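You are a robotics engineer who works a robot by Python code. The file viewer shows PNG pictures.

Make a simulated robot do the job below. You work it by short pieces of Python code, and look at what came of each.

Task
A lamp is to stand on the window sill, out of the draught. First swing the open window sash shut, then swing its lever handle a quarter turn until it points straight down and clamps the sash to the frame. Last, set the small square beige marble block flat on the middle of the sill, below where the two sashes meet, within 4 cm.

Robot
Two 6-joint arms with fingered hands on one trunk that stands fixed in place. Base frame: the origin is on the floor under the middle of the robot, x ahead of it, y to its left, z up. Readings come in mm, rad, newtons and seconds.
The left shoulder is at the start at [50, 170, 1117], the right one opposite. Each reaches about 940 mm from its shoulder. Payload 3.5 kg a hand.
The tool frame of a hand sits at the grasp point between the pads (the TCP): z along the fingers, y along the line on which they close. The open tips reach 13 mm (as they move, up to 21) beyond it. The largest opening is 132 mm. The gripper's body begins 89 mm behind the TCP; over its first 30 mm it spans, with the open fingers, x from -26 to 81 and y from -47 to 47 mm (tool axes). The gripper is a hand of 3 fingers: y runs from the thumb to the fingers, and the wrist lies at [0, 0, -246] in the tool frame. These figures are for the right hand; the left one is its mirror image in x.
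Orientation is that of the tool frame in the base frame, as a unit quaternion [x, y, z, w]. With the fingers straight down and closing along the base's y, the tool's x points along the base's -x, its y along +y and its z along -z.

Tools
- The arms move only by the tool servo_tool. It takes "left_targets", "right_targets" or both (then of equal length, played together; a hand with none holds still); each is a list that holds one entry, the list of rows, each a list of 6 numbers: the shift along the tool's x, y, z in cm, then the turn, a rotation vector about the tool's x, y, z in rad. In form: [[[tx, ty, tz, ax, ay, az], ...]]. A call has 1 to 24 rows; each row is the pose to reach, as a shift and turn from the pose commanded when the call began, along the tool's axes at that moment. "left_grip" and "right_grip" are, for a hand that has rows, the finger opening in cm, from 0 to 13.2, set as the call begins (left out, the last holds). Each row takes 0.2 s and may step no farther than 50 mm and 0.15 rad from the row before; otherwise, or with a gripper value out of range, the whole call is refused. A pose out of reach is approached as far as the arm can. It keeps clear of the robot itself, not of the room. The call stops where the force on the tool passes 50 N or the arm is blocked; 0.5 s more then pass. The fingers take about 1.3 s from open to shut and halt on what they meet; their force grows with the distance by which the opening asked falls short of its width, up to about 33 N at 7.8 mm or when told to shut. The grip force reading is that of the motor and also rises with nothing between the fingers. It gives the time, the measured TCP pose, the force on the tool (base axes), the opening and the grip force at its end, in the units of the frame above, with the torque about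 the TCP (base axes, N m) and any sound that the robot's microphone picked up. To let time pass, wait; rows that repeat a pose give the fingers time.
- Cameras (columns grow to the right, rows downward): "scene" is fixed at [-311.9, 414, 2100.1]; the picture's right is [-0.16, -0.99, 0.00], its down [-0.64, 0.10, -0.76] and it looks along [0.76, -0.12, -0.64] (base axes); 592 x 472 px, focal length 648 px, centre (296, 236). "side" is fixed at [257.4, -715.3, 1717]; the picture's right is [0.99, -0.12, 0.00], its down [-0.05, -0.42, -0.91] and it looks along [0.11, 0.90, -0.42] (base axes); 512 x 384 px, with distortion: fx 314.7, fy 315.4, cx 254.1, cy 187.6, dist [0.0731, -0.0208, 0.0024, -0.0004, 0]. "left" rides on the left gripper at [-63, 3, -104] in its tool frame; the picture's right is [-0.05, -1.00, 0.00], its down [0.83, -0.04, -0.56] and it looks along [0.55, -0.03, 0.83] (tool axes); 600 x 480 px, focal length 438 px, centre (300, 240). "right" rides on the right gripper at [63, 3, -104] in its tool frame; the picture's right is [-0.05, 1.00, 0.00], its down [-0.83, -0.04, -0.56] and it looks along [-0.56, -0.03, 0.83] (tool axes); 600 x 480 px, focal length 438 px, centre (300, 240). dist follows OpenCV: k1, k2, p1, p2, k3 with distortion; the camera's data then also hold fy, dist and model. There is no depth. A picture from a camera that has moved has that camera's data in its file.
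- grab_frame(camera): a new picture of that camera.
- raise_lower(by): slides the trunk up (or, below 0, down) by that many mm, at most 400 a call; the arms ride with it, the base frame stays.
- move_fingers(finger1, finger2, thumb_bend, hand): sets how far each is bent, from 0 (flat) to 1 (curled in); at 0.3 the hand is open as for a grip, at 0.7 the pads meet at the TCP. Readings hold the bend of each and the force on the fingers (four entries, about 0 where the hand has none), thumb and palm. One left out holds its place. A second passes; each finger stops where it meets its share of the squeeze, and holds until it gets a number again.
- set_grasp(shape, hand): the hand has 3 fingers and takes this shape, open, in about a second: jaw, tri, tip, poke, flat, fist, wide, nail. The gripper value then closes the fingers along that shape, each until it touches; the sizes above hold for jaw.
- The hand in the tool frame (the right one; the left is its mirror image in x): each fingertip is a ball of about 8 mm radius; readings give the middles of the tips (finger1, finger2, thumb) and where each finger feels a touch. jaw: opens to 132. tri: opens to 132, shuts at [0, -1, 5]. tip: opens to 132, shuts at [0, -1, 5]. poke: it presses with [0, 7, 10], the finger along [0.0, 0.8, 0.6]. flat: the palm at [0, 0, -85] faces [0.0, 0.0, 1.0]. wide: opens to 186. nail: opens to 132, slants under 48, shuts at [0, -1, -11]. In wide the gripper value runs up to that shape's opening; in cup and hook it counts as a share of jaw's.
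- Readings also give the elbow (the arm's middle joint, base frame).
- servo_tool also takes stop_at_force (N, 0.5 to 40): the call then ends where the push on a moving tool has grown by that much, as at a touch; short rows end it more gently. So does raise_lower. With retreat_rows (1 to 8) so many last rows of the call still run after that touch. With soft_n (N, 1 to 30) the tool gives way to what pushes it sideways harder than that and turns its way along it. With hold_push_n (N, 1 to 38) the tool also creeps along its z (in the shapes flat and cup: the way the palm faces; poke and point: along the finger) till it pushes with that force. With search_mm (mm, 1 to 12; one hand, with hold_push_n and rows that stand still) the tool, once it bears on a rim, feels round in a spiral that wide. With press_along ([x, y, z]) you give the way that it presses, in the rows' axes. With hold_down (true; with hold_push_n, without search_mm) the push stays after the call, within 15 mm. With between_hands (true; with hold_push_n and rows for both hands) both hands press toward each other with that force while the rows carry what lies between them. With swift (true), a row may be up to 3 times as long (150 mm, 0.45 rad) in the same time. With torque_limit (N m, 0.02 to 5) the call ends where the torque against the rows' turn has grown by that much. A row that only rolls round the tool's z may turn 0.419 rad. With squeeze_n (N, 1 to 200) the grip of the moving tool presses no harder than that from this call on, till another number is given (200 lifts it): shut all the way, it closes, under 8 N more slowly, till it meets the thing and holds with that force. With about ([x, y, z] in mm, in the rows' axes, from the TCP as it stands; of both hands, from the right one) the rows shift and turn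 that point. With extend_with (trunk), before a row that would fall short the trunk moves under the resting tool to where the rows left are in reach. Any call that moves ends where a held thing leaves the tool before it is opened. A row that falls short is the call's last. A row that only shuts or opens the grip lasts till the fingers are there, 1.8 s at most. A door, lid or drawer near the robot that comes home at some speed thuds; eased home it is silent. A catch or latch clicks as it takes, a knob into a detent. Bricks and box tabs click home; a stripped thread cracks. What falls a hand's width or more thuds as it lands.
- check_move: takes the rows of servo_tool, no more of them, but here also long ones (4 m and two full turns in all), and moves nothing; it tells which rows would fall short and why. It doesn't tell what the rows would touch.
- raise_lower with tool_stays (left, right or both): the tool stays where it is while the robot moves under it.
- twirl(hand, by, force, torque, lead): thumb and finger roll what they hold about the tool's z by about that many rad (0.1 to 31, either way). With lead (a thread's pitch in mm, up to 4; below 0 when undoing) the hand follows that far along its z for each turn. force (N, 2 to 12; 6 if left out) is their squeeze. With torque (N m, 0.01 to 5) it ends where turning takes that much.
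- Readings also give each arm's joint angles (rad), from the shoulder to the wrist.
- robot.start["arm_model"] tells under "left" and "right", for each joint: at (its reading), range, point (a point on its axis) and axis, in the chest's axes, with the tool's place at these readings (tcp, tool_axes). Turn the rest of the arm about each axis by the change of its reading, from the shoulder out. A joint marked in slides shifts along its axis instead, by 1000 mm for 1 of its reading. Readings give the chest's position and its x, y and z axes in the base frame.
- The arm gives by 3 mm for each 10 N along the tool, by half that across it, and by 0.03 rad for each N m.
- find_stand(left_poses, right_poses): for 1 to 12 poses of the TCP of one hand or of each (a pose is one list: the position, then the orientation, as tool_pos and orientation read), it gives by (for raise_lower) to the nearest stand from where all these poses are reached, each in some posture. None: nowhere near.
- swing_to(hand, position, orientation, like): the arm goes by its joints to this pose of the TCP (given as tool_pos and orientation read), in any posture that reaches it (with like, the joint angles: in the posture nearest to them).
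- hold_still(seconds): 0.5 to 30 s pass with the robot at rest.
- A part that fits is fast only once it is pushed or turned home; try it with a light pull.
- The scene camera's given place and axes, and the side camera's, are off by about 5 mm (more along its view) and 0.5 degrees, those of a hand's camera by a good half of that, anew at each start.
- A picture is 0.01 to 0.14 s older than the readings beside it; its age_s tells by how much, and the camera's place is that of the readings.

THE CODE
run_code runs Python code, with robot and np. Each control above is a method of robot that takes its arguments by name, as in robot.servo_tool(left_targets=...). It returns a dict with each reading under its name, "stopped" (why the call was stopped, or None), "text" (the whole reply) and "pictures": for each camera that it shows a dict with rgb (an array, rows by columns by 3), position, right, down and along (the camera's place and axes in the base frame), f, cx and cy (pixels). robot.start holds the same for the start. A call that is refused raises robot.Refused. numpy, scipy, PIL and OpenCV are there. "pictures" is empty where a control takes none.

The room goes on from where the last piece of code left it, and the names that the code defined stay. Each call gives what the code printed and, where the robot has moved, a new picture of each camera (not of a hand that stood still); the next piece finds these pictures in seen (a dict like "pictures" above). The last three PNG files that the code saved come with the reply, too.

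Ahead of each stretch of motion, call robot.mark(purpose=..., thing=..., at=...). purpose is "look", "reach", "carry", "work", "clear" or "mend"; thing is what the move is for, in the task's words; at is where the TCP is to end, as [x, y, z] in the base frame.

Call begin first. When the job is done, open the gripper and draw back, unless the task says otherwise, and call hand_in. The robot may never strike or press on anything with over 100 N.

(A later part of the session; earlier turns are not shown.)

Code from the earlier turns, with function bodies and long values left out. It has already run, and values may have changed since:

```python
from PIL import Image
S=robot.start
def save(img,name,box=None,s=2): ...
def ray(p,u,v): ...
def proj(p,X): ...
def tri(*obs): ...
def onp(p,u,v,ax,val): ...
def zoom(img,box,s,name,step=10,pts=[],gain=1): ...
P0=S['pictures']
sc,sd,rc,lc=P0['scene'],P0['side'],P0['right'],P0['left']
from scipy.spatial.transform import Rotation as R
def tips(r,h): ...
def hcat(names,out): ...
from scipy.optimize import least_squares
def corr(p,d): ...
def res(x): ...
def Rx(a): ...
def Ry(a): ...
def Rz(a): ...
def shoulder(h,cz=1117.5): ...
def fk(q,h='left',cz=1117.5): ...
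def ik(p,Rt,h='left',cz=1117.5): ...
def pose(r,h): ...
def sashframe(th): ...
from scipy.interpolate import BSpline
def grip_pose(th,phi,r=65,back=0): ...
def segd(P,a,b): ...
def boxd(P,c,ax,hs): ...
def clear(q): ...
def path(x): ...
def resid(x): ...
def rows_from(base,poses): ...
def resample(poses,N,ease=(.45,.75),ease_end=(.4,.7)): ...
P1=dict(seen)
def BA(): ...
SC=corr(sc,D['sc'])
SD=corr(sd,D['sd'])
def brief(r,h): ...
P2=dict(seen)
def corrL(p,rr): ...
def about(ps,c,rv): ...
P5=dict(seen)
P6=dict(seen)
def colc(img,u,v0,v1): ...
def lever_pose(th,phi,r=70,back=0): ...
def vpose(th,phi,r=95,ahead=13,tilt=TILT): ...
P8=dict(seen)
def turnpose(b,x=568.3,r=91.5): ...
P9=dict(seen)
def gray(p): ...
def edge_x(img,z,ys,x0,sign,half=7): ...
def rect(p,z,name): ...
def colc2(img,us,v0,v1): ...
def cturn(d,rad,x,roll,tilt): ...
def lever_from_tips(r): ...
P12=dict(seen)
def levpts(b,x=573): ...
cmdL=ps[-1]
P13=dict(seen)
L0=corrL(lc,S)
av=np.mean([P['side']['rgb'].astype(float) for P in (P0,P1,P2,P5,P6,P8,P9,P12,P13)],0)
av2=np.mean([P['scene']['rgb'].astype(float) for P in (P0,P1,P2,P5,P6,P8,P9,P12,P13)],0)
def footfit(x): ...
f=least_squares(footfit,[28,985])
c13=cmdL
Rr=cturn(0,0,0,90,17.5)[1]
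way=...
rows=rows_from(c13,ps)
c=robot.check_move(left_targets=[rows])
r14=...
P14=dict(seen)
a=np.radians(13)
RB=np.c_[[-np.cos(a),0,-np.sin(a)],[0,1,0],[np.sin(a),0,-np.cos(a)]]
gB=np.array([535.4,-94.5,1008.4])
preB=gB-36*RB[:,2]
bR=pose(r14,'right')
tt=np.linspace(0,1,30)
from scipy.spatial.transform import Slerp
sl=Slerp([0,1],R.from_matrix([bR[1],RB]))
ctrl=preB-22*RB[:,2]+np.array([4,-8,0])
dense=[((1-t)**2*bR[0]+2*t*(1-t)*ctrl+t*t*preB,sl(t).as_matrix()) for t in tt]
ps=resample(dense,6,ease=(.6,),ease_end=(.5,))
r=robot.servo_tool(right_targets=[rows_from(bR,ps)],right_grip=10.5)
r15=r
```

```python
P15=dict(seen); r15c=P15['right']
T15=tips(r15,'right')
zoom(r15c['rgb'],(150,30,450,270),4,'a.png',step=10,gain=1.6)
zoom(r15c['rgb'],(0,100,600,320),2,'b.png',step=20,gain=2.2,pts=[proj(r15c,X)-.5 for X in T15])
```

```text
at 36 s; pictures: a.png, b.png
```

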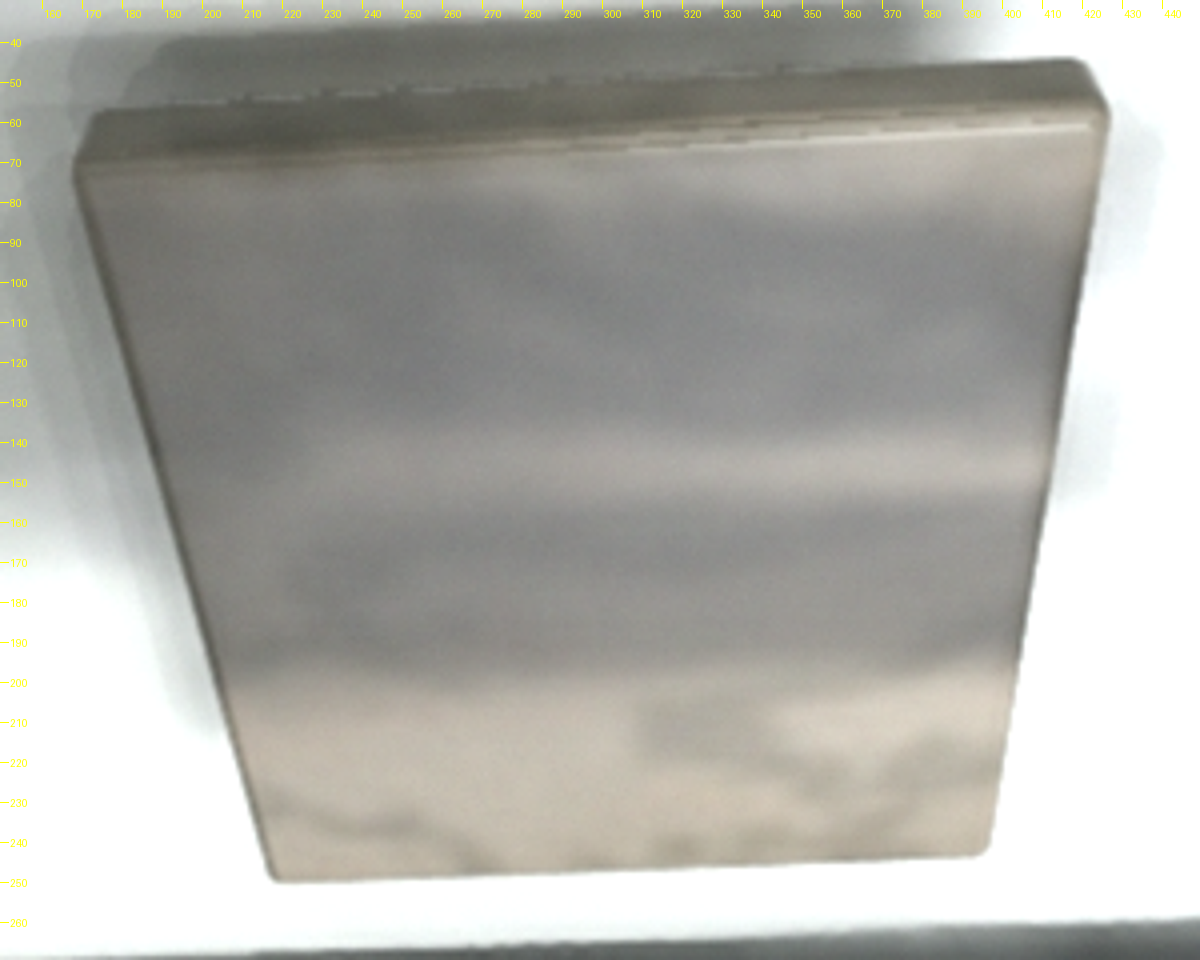

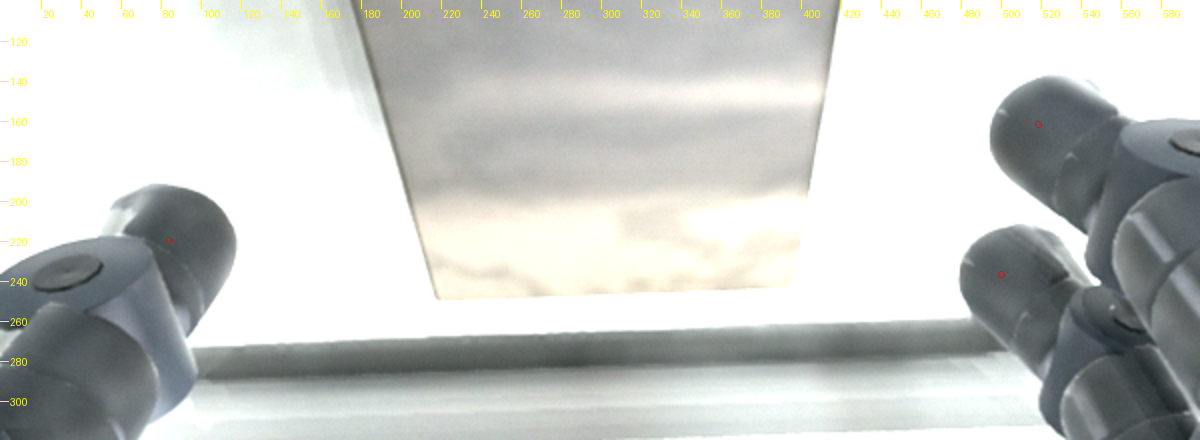

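```python
RT0=pose(S,'right')[1];RT15=pose(r15,'right')[1]
def cR(p,Rt,d): return corr(p,np.r_[Rt@d[:3],Rt@d[3:]])
def blockres(x):
    cx,cy,s,z,yaw,t=x[:6]; d=x[6:]
    C=lambda i,j,dz=0: np.array([cx,cy,z-dz])+Rz(yaw)@np.array([i*s/2,j*s/2,0])
    A=cR(r15c,RT15,d);B=cR(rc,RT0,d); r=list(d[:3]/3)+list(d[3:]/.005)
    for X,uv in((C(-1,-1),(167.5,70.5)),(C(-1,1),(427.5,57)),(C(1,-1),(216.5,250.5)),(C(1,1),(397,243.3)),(C(-1,-1,t),(172.5,57)),(C(-1,1,t),(421,43.5))): r+=list((proj(A,X)-.5-uv)/1.)
    r+=list((proj(B,C(1,-1))-.5-(395.5,160.5))/1.5)
    a,b=proj(B,C(1,1))-.5,proj(B,C(0,1))-.5
    for uv in((576,131),(598.5,60)):
        e=(b-a)/np.linalg.norm(b-a); w=np.array(uv)-a; r.append((e[0]*w[1]-e[1]*w[0])/1.5)
    for X,uv in zip(T15,((526,166),(507,240),(87,221))): r+=list((proj(A,X)-.5-uv)/3)
    return np.array(r)
f=least_squares(blockres,np.r_[536,-94,75,1009,0,8,np.zeros(6)],x_scale=np.r_[1,1,1,1,.01,1,1,1,1,.003,.003,.003])
print(f.x.round(3),f.cost); print(np.sqrt(np.diag(np.linalg.inv(f.jac.T@f.jac))).round(3))
BL=f.x
```

```text
[ 534.968  -95.708   73.854 1009.914    0.008   10.08    -1.647   -1.248    1.352    0.004    0.012   -0.008] 22.315577098440567
[0.883 0.524 0.478 1.021 0.005 0.553 0.738 0.802 0.913 0.004 0.004 0.004]
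at 36 s; pictures: none, as the robot has not moved
```

```python
bR=pose(r15,'right'); gB=np.array([534.,-95.1,1008.8])
ps=resample([bR,(gB,RB)],4,ease=(.9,),ease_end=(.4,.9))
r=robot.servo_tool(right_targets=[rows_from(bR,ps)],right_grip=9.2)
brief(r,'right'); r16=r
print(np.round(tips(r,'right'),1))
if r['stopped'] is None and np.linalg.norm(np.array(r['right_tool_pos'])-gB)<2.5:
    r=robot.servo_tool(right_targets=[[[0]*6]*2],right_grip=0,squeeze_n=24)
    brief(r,'right'); r17=r; print(np.round(tips(r,'right'),1))
```

```text
step share 0.22
t 37.5 stopped None {'tool_pos': [534.2, -94.6, 1008.2], 'orientation': [0.001, 0.994, -0.001, 0.112], 'wrist_force': [0.4, 0.0, -0.8], 'moment': [0.0, -0.02, 0.01], 'width': 88.1, 'grasp_force': 0.1, 'shape': 'jaw', 'bend': [0.42, 0.42, 0.44], 'finger forces': [0.0, 0.1, 0.0, 0.1, 0.1, 0.0], 'fingertips': [[11.8, 53.0, 5.8], [-12.2, 53.6, 5.7], [-0.5, -54.9, 3.8]], 'joint angles': [-0.173, 1.866, 0.0, 0.035, -0.04, -1.644, -1.405]} [0.9, -0.5, 1116.7]
   right joints allow a turn about the tool's z of: [4.363, -1.571]
[[ 524.1  -41.6  999.8]
 [ 547.5  -41.  1005.3]
 [ 535.4 -149.5 1004.7]]
t 39.2 stopped None {'tool_pos': [534.3, -94.5, 1008.1], 'orientation': [0.001, 0.994, -0.001, 0.112], 'wrist_force': [0.2, 0.2, 0.7], 'mean force': [-0.12, 0.21, 0.01], 'moment': [0.03, 0.02, 0.01], 'width': 68.2, 'grasp_force': 24.0, 'shape': 'jaw', 'bend': [0.49, 0.49, 0.49], 'finger forces': [11.6, 11.6, 0.1, 0.1, 22.9, 0.0], 'fingertips': [[12.5, 42.2, 5.4], [-12.0, 41.6, 5.5], [0.6, -43.6, 3.8]], 'touch': [[11.9, 37.5, 4.6], [-12.1, 37.3, 4.8], [0.1, -38.4, 5.4]], 'joint angles': [-0.173, 1.866, 0.0, 0.035, -0.04, -1.644, -1.405]} [1.0, -0.5, 1116.7]
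   right joints allow a turn about the tool's z of: [4.363, -1.571]
[[ 523.4  -52.3 1000. ]
 [ 547.3  -52.9 1005.3]
 [ 534.5 -138.1 1004.3]]
at 39 s; pictures: scene, right, side
```

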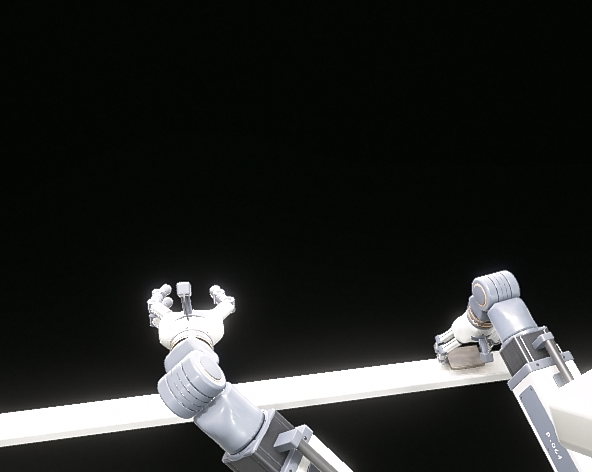

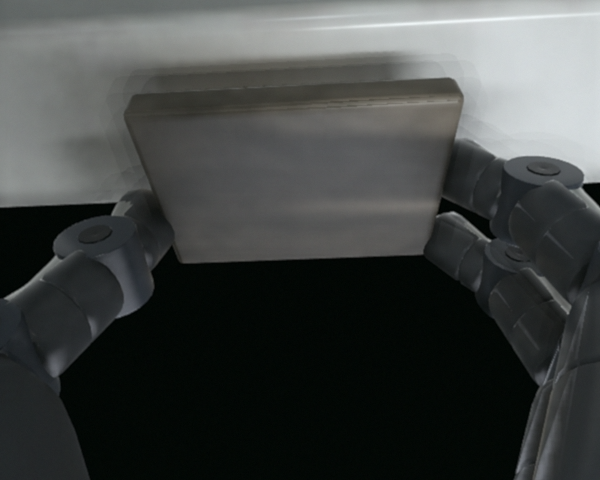

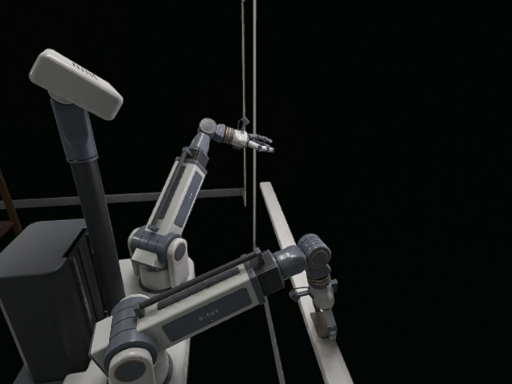

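```python
print(r17['text'])
ims=[]
for c in ('scene','side','left','right'):
    g=robot.grab_frame(camera=c)
    p=g['pictures'][c]; ims.append(p['rgb']); print(c,p['rgb'].mean().round(1),g.get('time'))
o=Image.new('RGB',(1200,960))
for i,im in enumerate(ims): o.paste(Image.fromarray(im),((i%2)*600,(i//2)*480))
o.save('a.png')
```

```text
time: 39.2
left_tool_pos: [456.9, 453.8, 1343.9]
left_orientation: [0.002, 0.806, -0.001, 0.592]
left_wrist_force: [0.6, -1.3, -0.7]
left_mean force: [0.16, -0.1, -0.08]
left_moment: [0.04, 0.0, 0.0]
left_width: 60.2
left_grasp_force: 0.0
left_shape: jaw
left_bend: [0.51, 0.51, 0.52]
left_finger forces: [0.0, 0.0, 0.0, 0.0, 0.1, 0.0]
left_fingertips: [[-12.1, 38.4, 6.3], [12.2, 38.9, 4.0], [-0.3, -39.1, 4.2]]
left_joint angles: [1.028, 2.309, 0.0, 0.028, 0.977, -1.408, 0.871]
left_elbow: [183.5, 391.1, 1353.4]
right_tool_pos: [534.3, -94.5, 1008.1]
right_orientation: [0.001, 0.994, -0.001, 0.112]
right_wrist_force: [0.2, 0.2, 0.7]
right_mean force: [-0.12, 0.21, 0.01]
right_moment: [0.03, 0.02, 0.01]
right_width: 68.2
right_grasp_force: 24.0
right_shape: jaw
right_bend: [0.49, 0.49, 0.49]
right_finger forces: [11.6, 11.6, 0.1, 0.1, 22.9, 0.0]
right_fingertips: [[12.5, 42.2, 5.4], [-12.0, 41.6, 5.5], [0.6, -43.6, 3.8]]
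right_touch: [[11.9, 37.5, 4.6], [-12.1, 37.3, 4.8], [0.1, -38.4, 5.4]]
right_joint angles: [-0.173, 1.866, 0.0, 0.035, -0.04, -1.644, -1.405]
right_elbow: [383.4, -111.4, 1222.3]
right joints allow a turn about the tool's z of: [4.363, -1.571]
trunk travel left (down, up): [-602.0, 108.0]
chest position: [1.0, -0.5, 1116.7]
chest axes: [[1.0, 0.0, -0.0006], [0.0, 1.0, -0.0005], [0.0006, 0.0005, 1.0]]
scene 39.8 None
side 21.8 None
left 50.7 None
right 59.5 None
at 39 s; pictures: a.png
```

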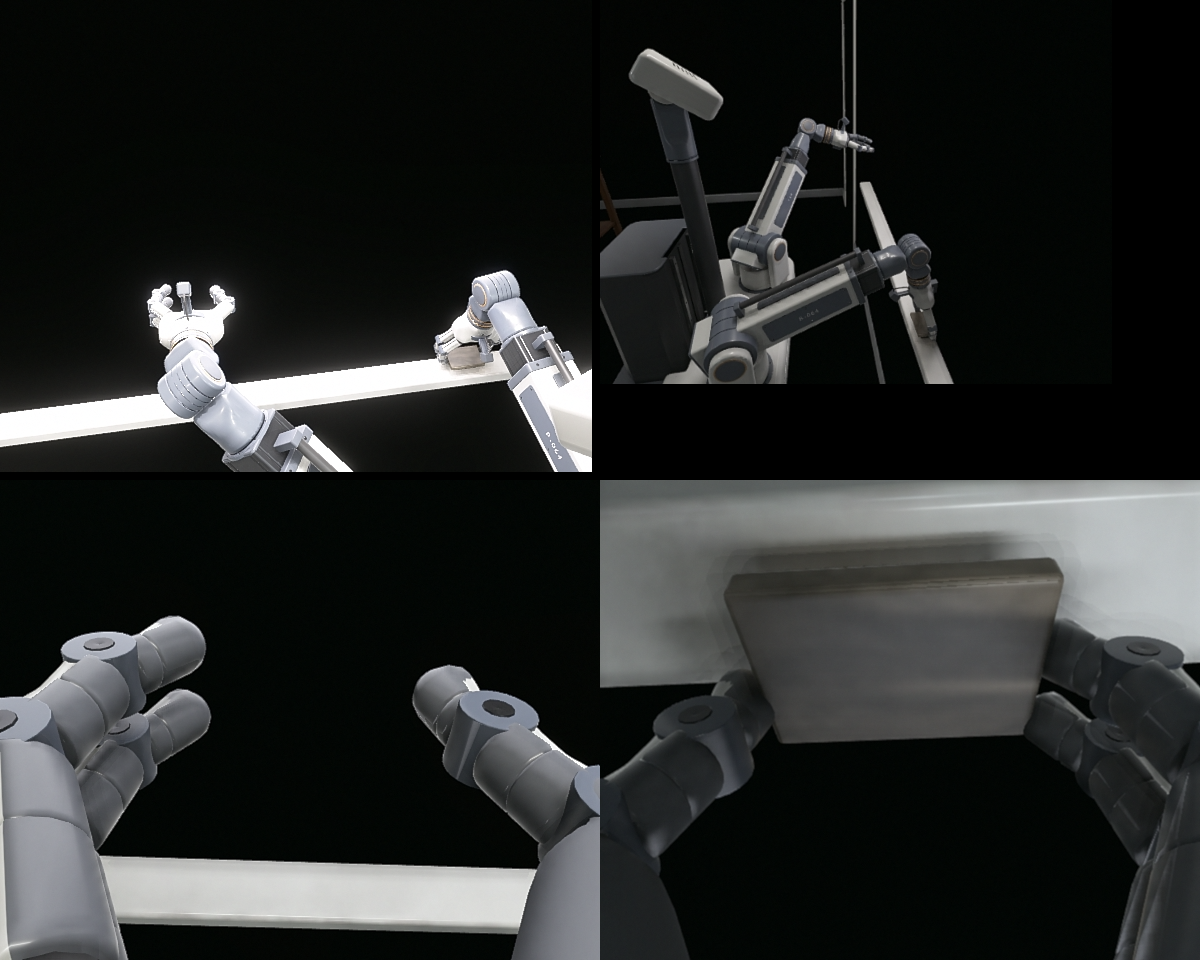

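```python
print('strip far edge',onp(SC,350,370,2,982),'front',onp(SC,350,392.5,2,982))
print('meeting',[onp(SC,u+.5,v+.5,2,1018) for u,v in((268,343),(281,341.5))])
bR=pose(r17,'right'); PLACE=np.array([545.5,298.8,1008.1])
cp=np.array([bR[0],bR[0]+[0,0,22],bR[0]+[-3,25,36],[528,100,1046],[532,270,1044],PLACE+[0,0,27],PLACE+[0,0,6]])
dense=[(p,bR[1]) for p in BSpline(np.r_[[0]*3,np.linspace(0,1,len(cp)-2),[1]*3],cp,3)(np.linspace(0,1,150))]
ps=resample(dense,17,ease=(.15,.35,.6,.85),ease_end=(.15,.35,.6,.85))
print([p.round() for p,_ in ps]); print([ik(p,Rt,'right')[2].round() for p,Rt in ps[-3:]])
rows=rows_from(bR,ps); c=robot.check_move(right_targets=[rows]); print(c['text'])
if 'every row' in c['text']:
    robot.mark(purpose='carry',thing='small square beige marble block',at=[float(v) for v in PLACE.round()])
    r=robot.servo_tool(right_targets=[rows]); brief(r,'right'); r18=r; cmdR=ps[-1]
```

```text
strip far edge [546.2 147.9 982. ] front [489. 161. 982.]
meeting [array([ 615.9,  314.4, 1018. ]), array([ 615.8,  286. , 1018. ])]
step share 0.66
[array([ 534.,  -94., 1013.]), array([ 534.,  -91., 1024.]), array([ 533.,  -75., 1036.]), array([ 532.,  -48., 1041.]), array([ 530.,  -15., 1043.]), array([ 530.,   18., 1045.]), array([ 529.,   51., 1045.]), array([ 529.,   85., 1045.]), array([ 529.,  118., 1045.]), array([ 530.,  151., 1045.]), array([ 531.,  184., 1045.]), array([ 532.,  217., 1044.]), array([ 535.,  250., 1042.]), array([ 539.,  277., 1038.]), array([ 544.,  294., 1030.]), array([ 545.,  298., 1019.]), array([ 546.,  299., 1014.])]
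[np.float64(658.0), np.float64(659.0), np.float64(659.0)]
every row is in reach
right fingertips at the last pose, as now bent (base frame): [[534.0, 340.0, 1009.0], [557.0, 340.0, 1014.0], [545.0, 254.0, 1013.0]]
t 43.5 stopped None {'tool_pos': [544.4, 297.9, 1016.6], 'orientation': [-0.003, 0.994, 0.002, 0.113], 'wrist_force': [0.0, 0.6, -2.8], 'moment': [-0.03, 0.02, -0.02], 'width': 68.1, 'grasp_force': 24.0, 'shape': 'jaw', 'bend': [0.49, 0.49, 0.49], 'finger forces': [11.6, 11.5, 0.1, 0.1, 23.1, 0.0], 'fingertips': [[12.5, 42.2, 5.4], [-12.0, 41.6, 5.5], [0.6, -43.6, 3.8]], 'touch': [[11.9, 37.1, 4.8], [-11.9, 37.3, 5.1], [-0.2, -38.2, 4.5]], 'joint angles': [-0.817, 1.787, 0.0, 0.236, -0.161, -1.627, -0.782]} [0.3, -0.1, 1116.8]
   right joints allow a turn about the tool's z of: [3.665, -2.094]
at 44 s; pictures: scene, right, side
```

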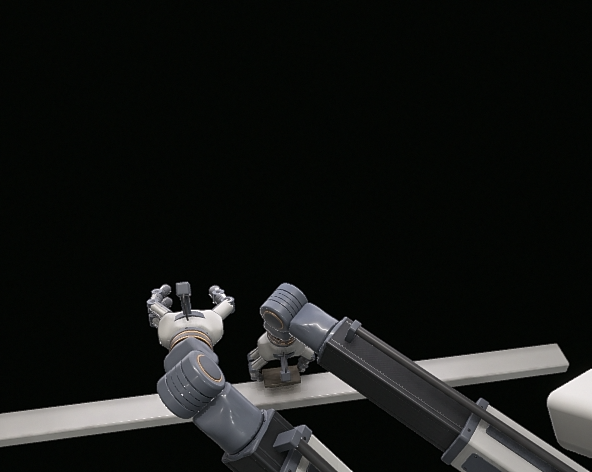

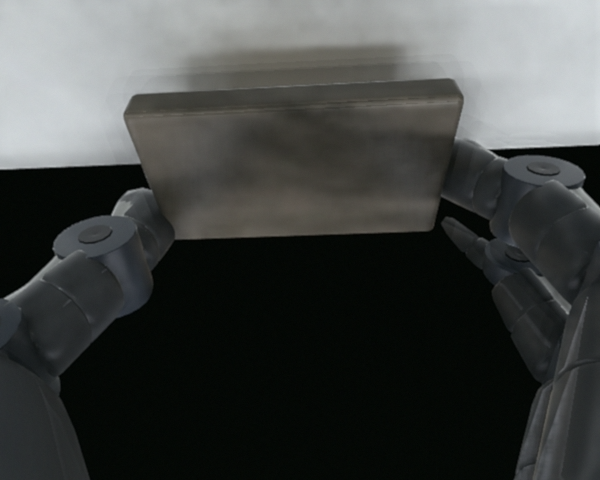

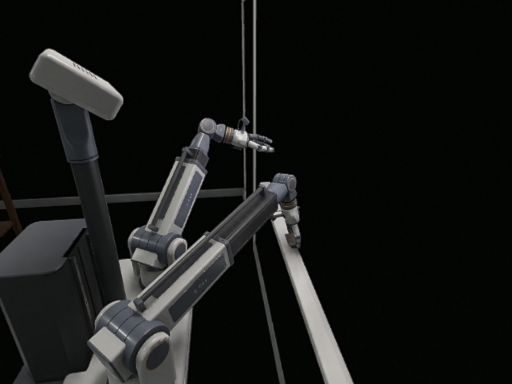

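```python
b18=pose(r18,'right')
ps=[(np.array([545.3,298.8,z]),bR[1]) for z in (1013,1010.5,1009,1007.5,1006,1004.5,1003)]
r=robot.servo_tool(right_targets=[rows_from(b18,ps)],stop_at_force=3.5); brief(r,'right'); r19=r
```

```text
t 45.2 stopped stopped in row 6 (right hand): the force on the tool changed by as much as was asked; the commanded pose now lies on the row's line, as far along as the tool got {'tool_pos': [545.1, 299.1, 1008.9], 'orientation': [0.004, 0.993, -0.004, 0.114], 'wrist_force': [0.1, -0.7, -1.1], 'moment': [0.05, 0.0, -0.03], 'width': 68.1, 'grasp_force': 23.8, 'shape': 'jaw', 'bend': [0.49, 0.49, 0.49], 'finger forces': [11.9, 11.9, 0.1, 0.1, 24.2, 0.0], 'fingertips': [[12.5, 42.2, 5.4], [-12.0, 41.6, 5.5], [0.6, -43.6, 3.8]], 'touch': [[12.1, 36.5, 5.3], [-12.8, 37.3, 5.6], [0.2, -38.0, 4.4]], 'joint angles': [-0.82, 1.775, 0.0, 0.236, -0.171, -1.621, -0.764]} [0.2, -0.2, 1116.8]
   right joints allow a turn about the tool's z of: [3.665, -2.094]
   stopped in row 6 (right hand): the force on the tool changed by as much as was asked; the commanded pose now lies on the row's line, as far along as the tool got
at 45 s; pictures: scene, right, side
```

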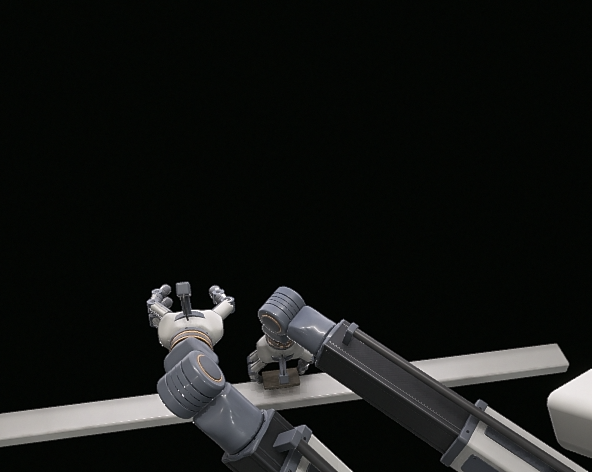

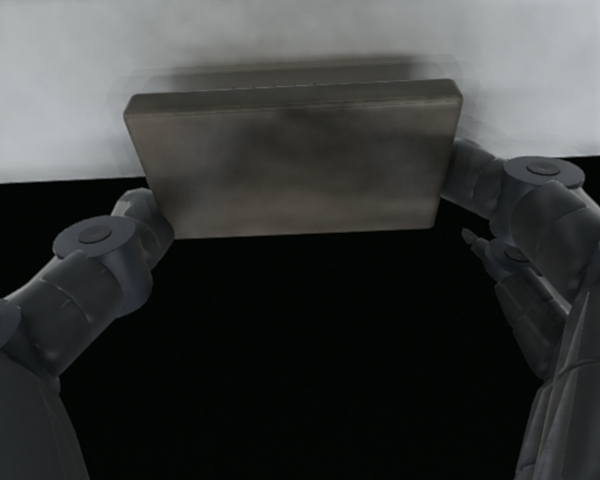

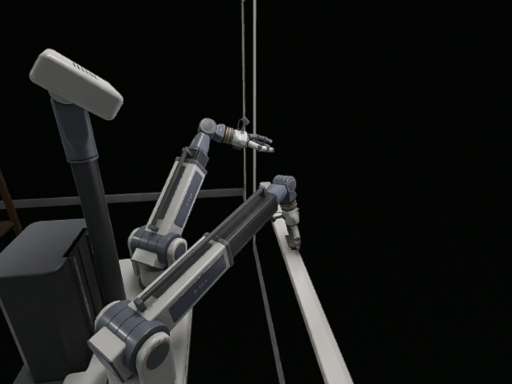

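```python
b19=pose(r19,'right'); endR=np.array([462.,235.,1092.])
cp=np.array([b19[0],b19[0]+[-5,0,28],b19[0]+[-18,-5,62],endR])
dense=[(p,b19[1]) for p in BSpline(np.r_[[0]*4,[1]*4],cp,3)(np.linspace(0,1,60))]
ps=resample(dense,7,ease=(.4,.8),ease_end=(.4,.8))
rows=[[0.]*6]+rows_from(b19,ps)
robot.mark(purpose='clear',thing='small square beige marble block',at=[float(v) for v in endR])
r=robot.servo_tool(right_targets=[rows],right_grip=10.5); brief(r,'right'); r20=r
```

```text
step share 0.53
t 48.5 stopped None {'tool_pos': [460.7, 234.9, 1092.6], 'orientation': [0.004, 0.993, -0.004, 0.114], 'wrist_force': [-0.3, -0.1, 1.0], 'moment': [0.0, 0.02, 0.0], 'width': 102.5, 'grasp_force': 0.1, 'shape': 'jaw', 'bend': [0.39, 0.39, 0.39], 'finger forces': [0.1, 0.1, 0.0, 0.1, 0.1, 0.0], 'fingertips': [[11.0, 60.7, 5.0], [-11.5, 60.2, 4.8], [0.0, -61.3, 3.9]], 'joint angles': [-0.85, 1.951, 0.0, 0.161, -0.182, -1.799, -0.768]} [0.0, -0.3, 1116.8]
   right joints allow a turn about the tool's z of: [3.665, -2.094]
at 48 s; pictures: scene, right, side
```

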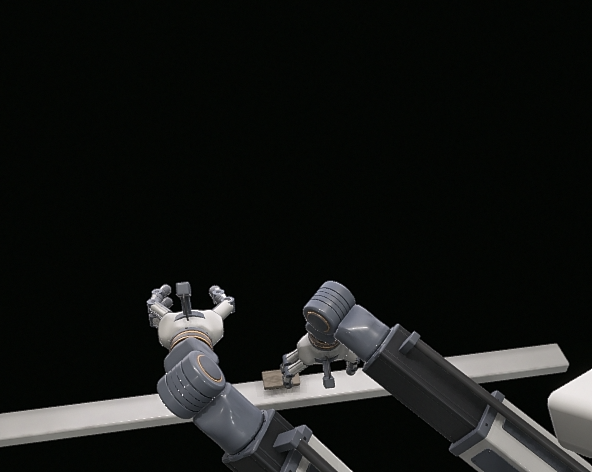

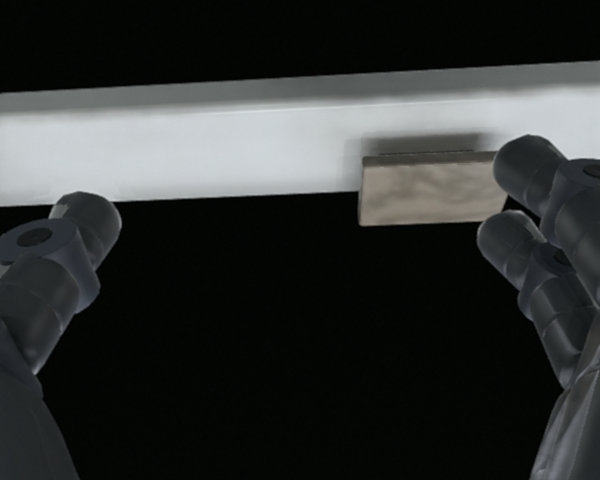

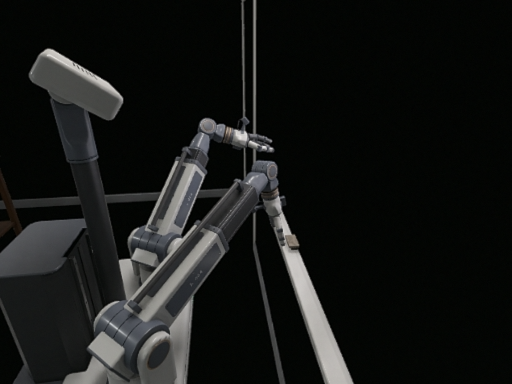

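```python
P20=dict(seen); A=cR(P20['right'],pose(r20,'right')[1],BL[6:])
C=[np.array([546.2+i*37,298.6+j*37,1010]) for i in(-1,1) for j in(-1,1)]
print('near right corner',onp(A,362,168,2,1010), 'near edge',onp(A,490,160.5,2,1010),'scene near left',onp(SC,264.5,386.5,2,1010))
zoom(P20['right']['rgb'],(320,110,540,260),5,'a.png',step=10,pts=[proj(A,X)-.5 for X in C],gain=1.2)
g=robot.grab_frame(camera='scene')['pictures']['scene']
zoom(g['rgb'],(200,150,360,420),4,'b.png',step=20,pts=[proj(SC,X)-.5 for X in C],gain=1.5)
```

```text
near right corner [ 506.2  258.7 1010. ] near edge [ 504.9  318.  1010. ] scene near left [ 510.6  336.3 1010. ]
at 48 s; pictures: a.png, b.png
```

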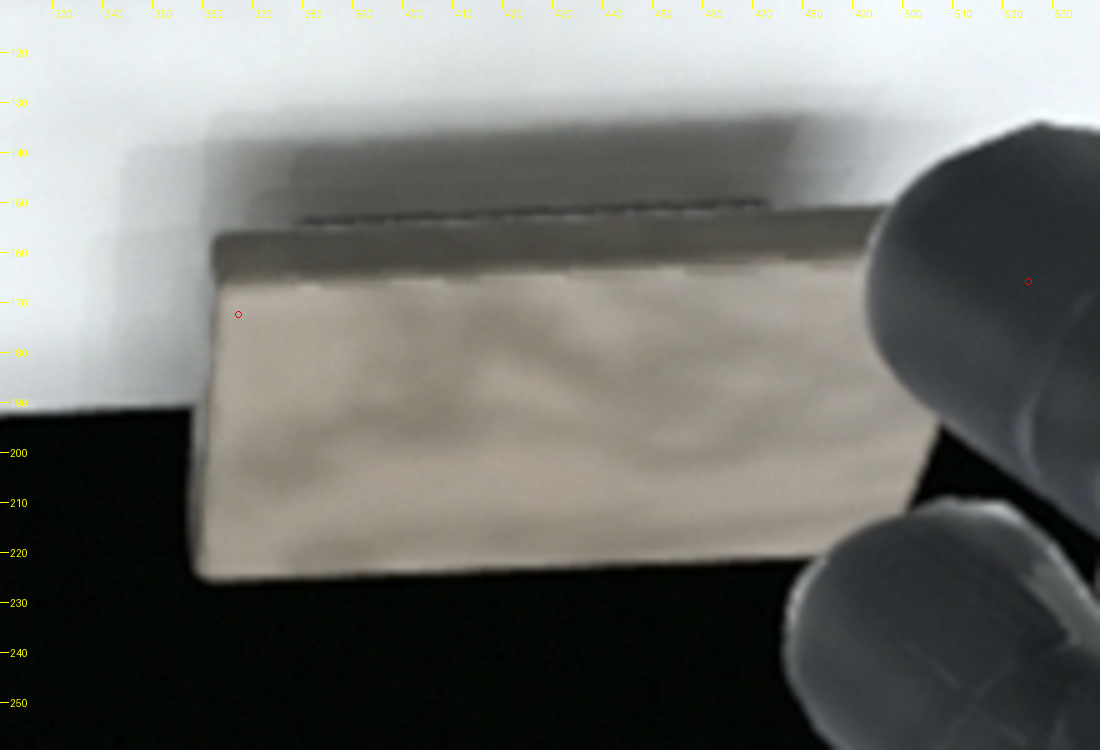

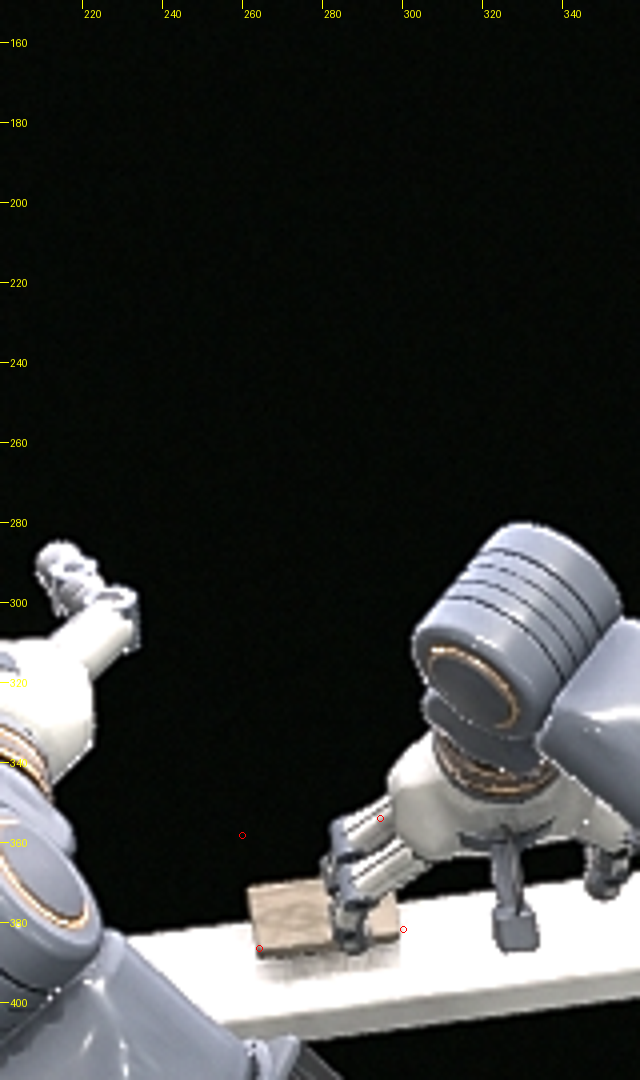

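Request:
hand_in()

```text
Handed in.
```

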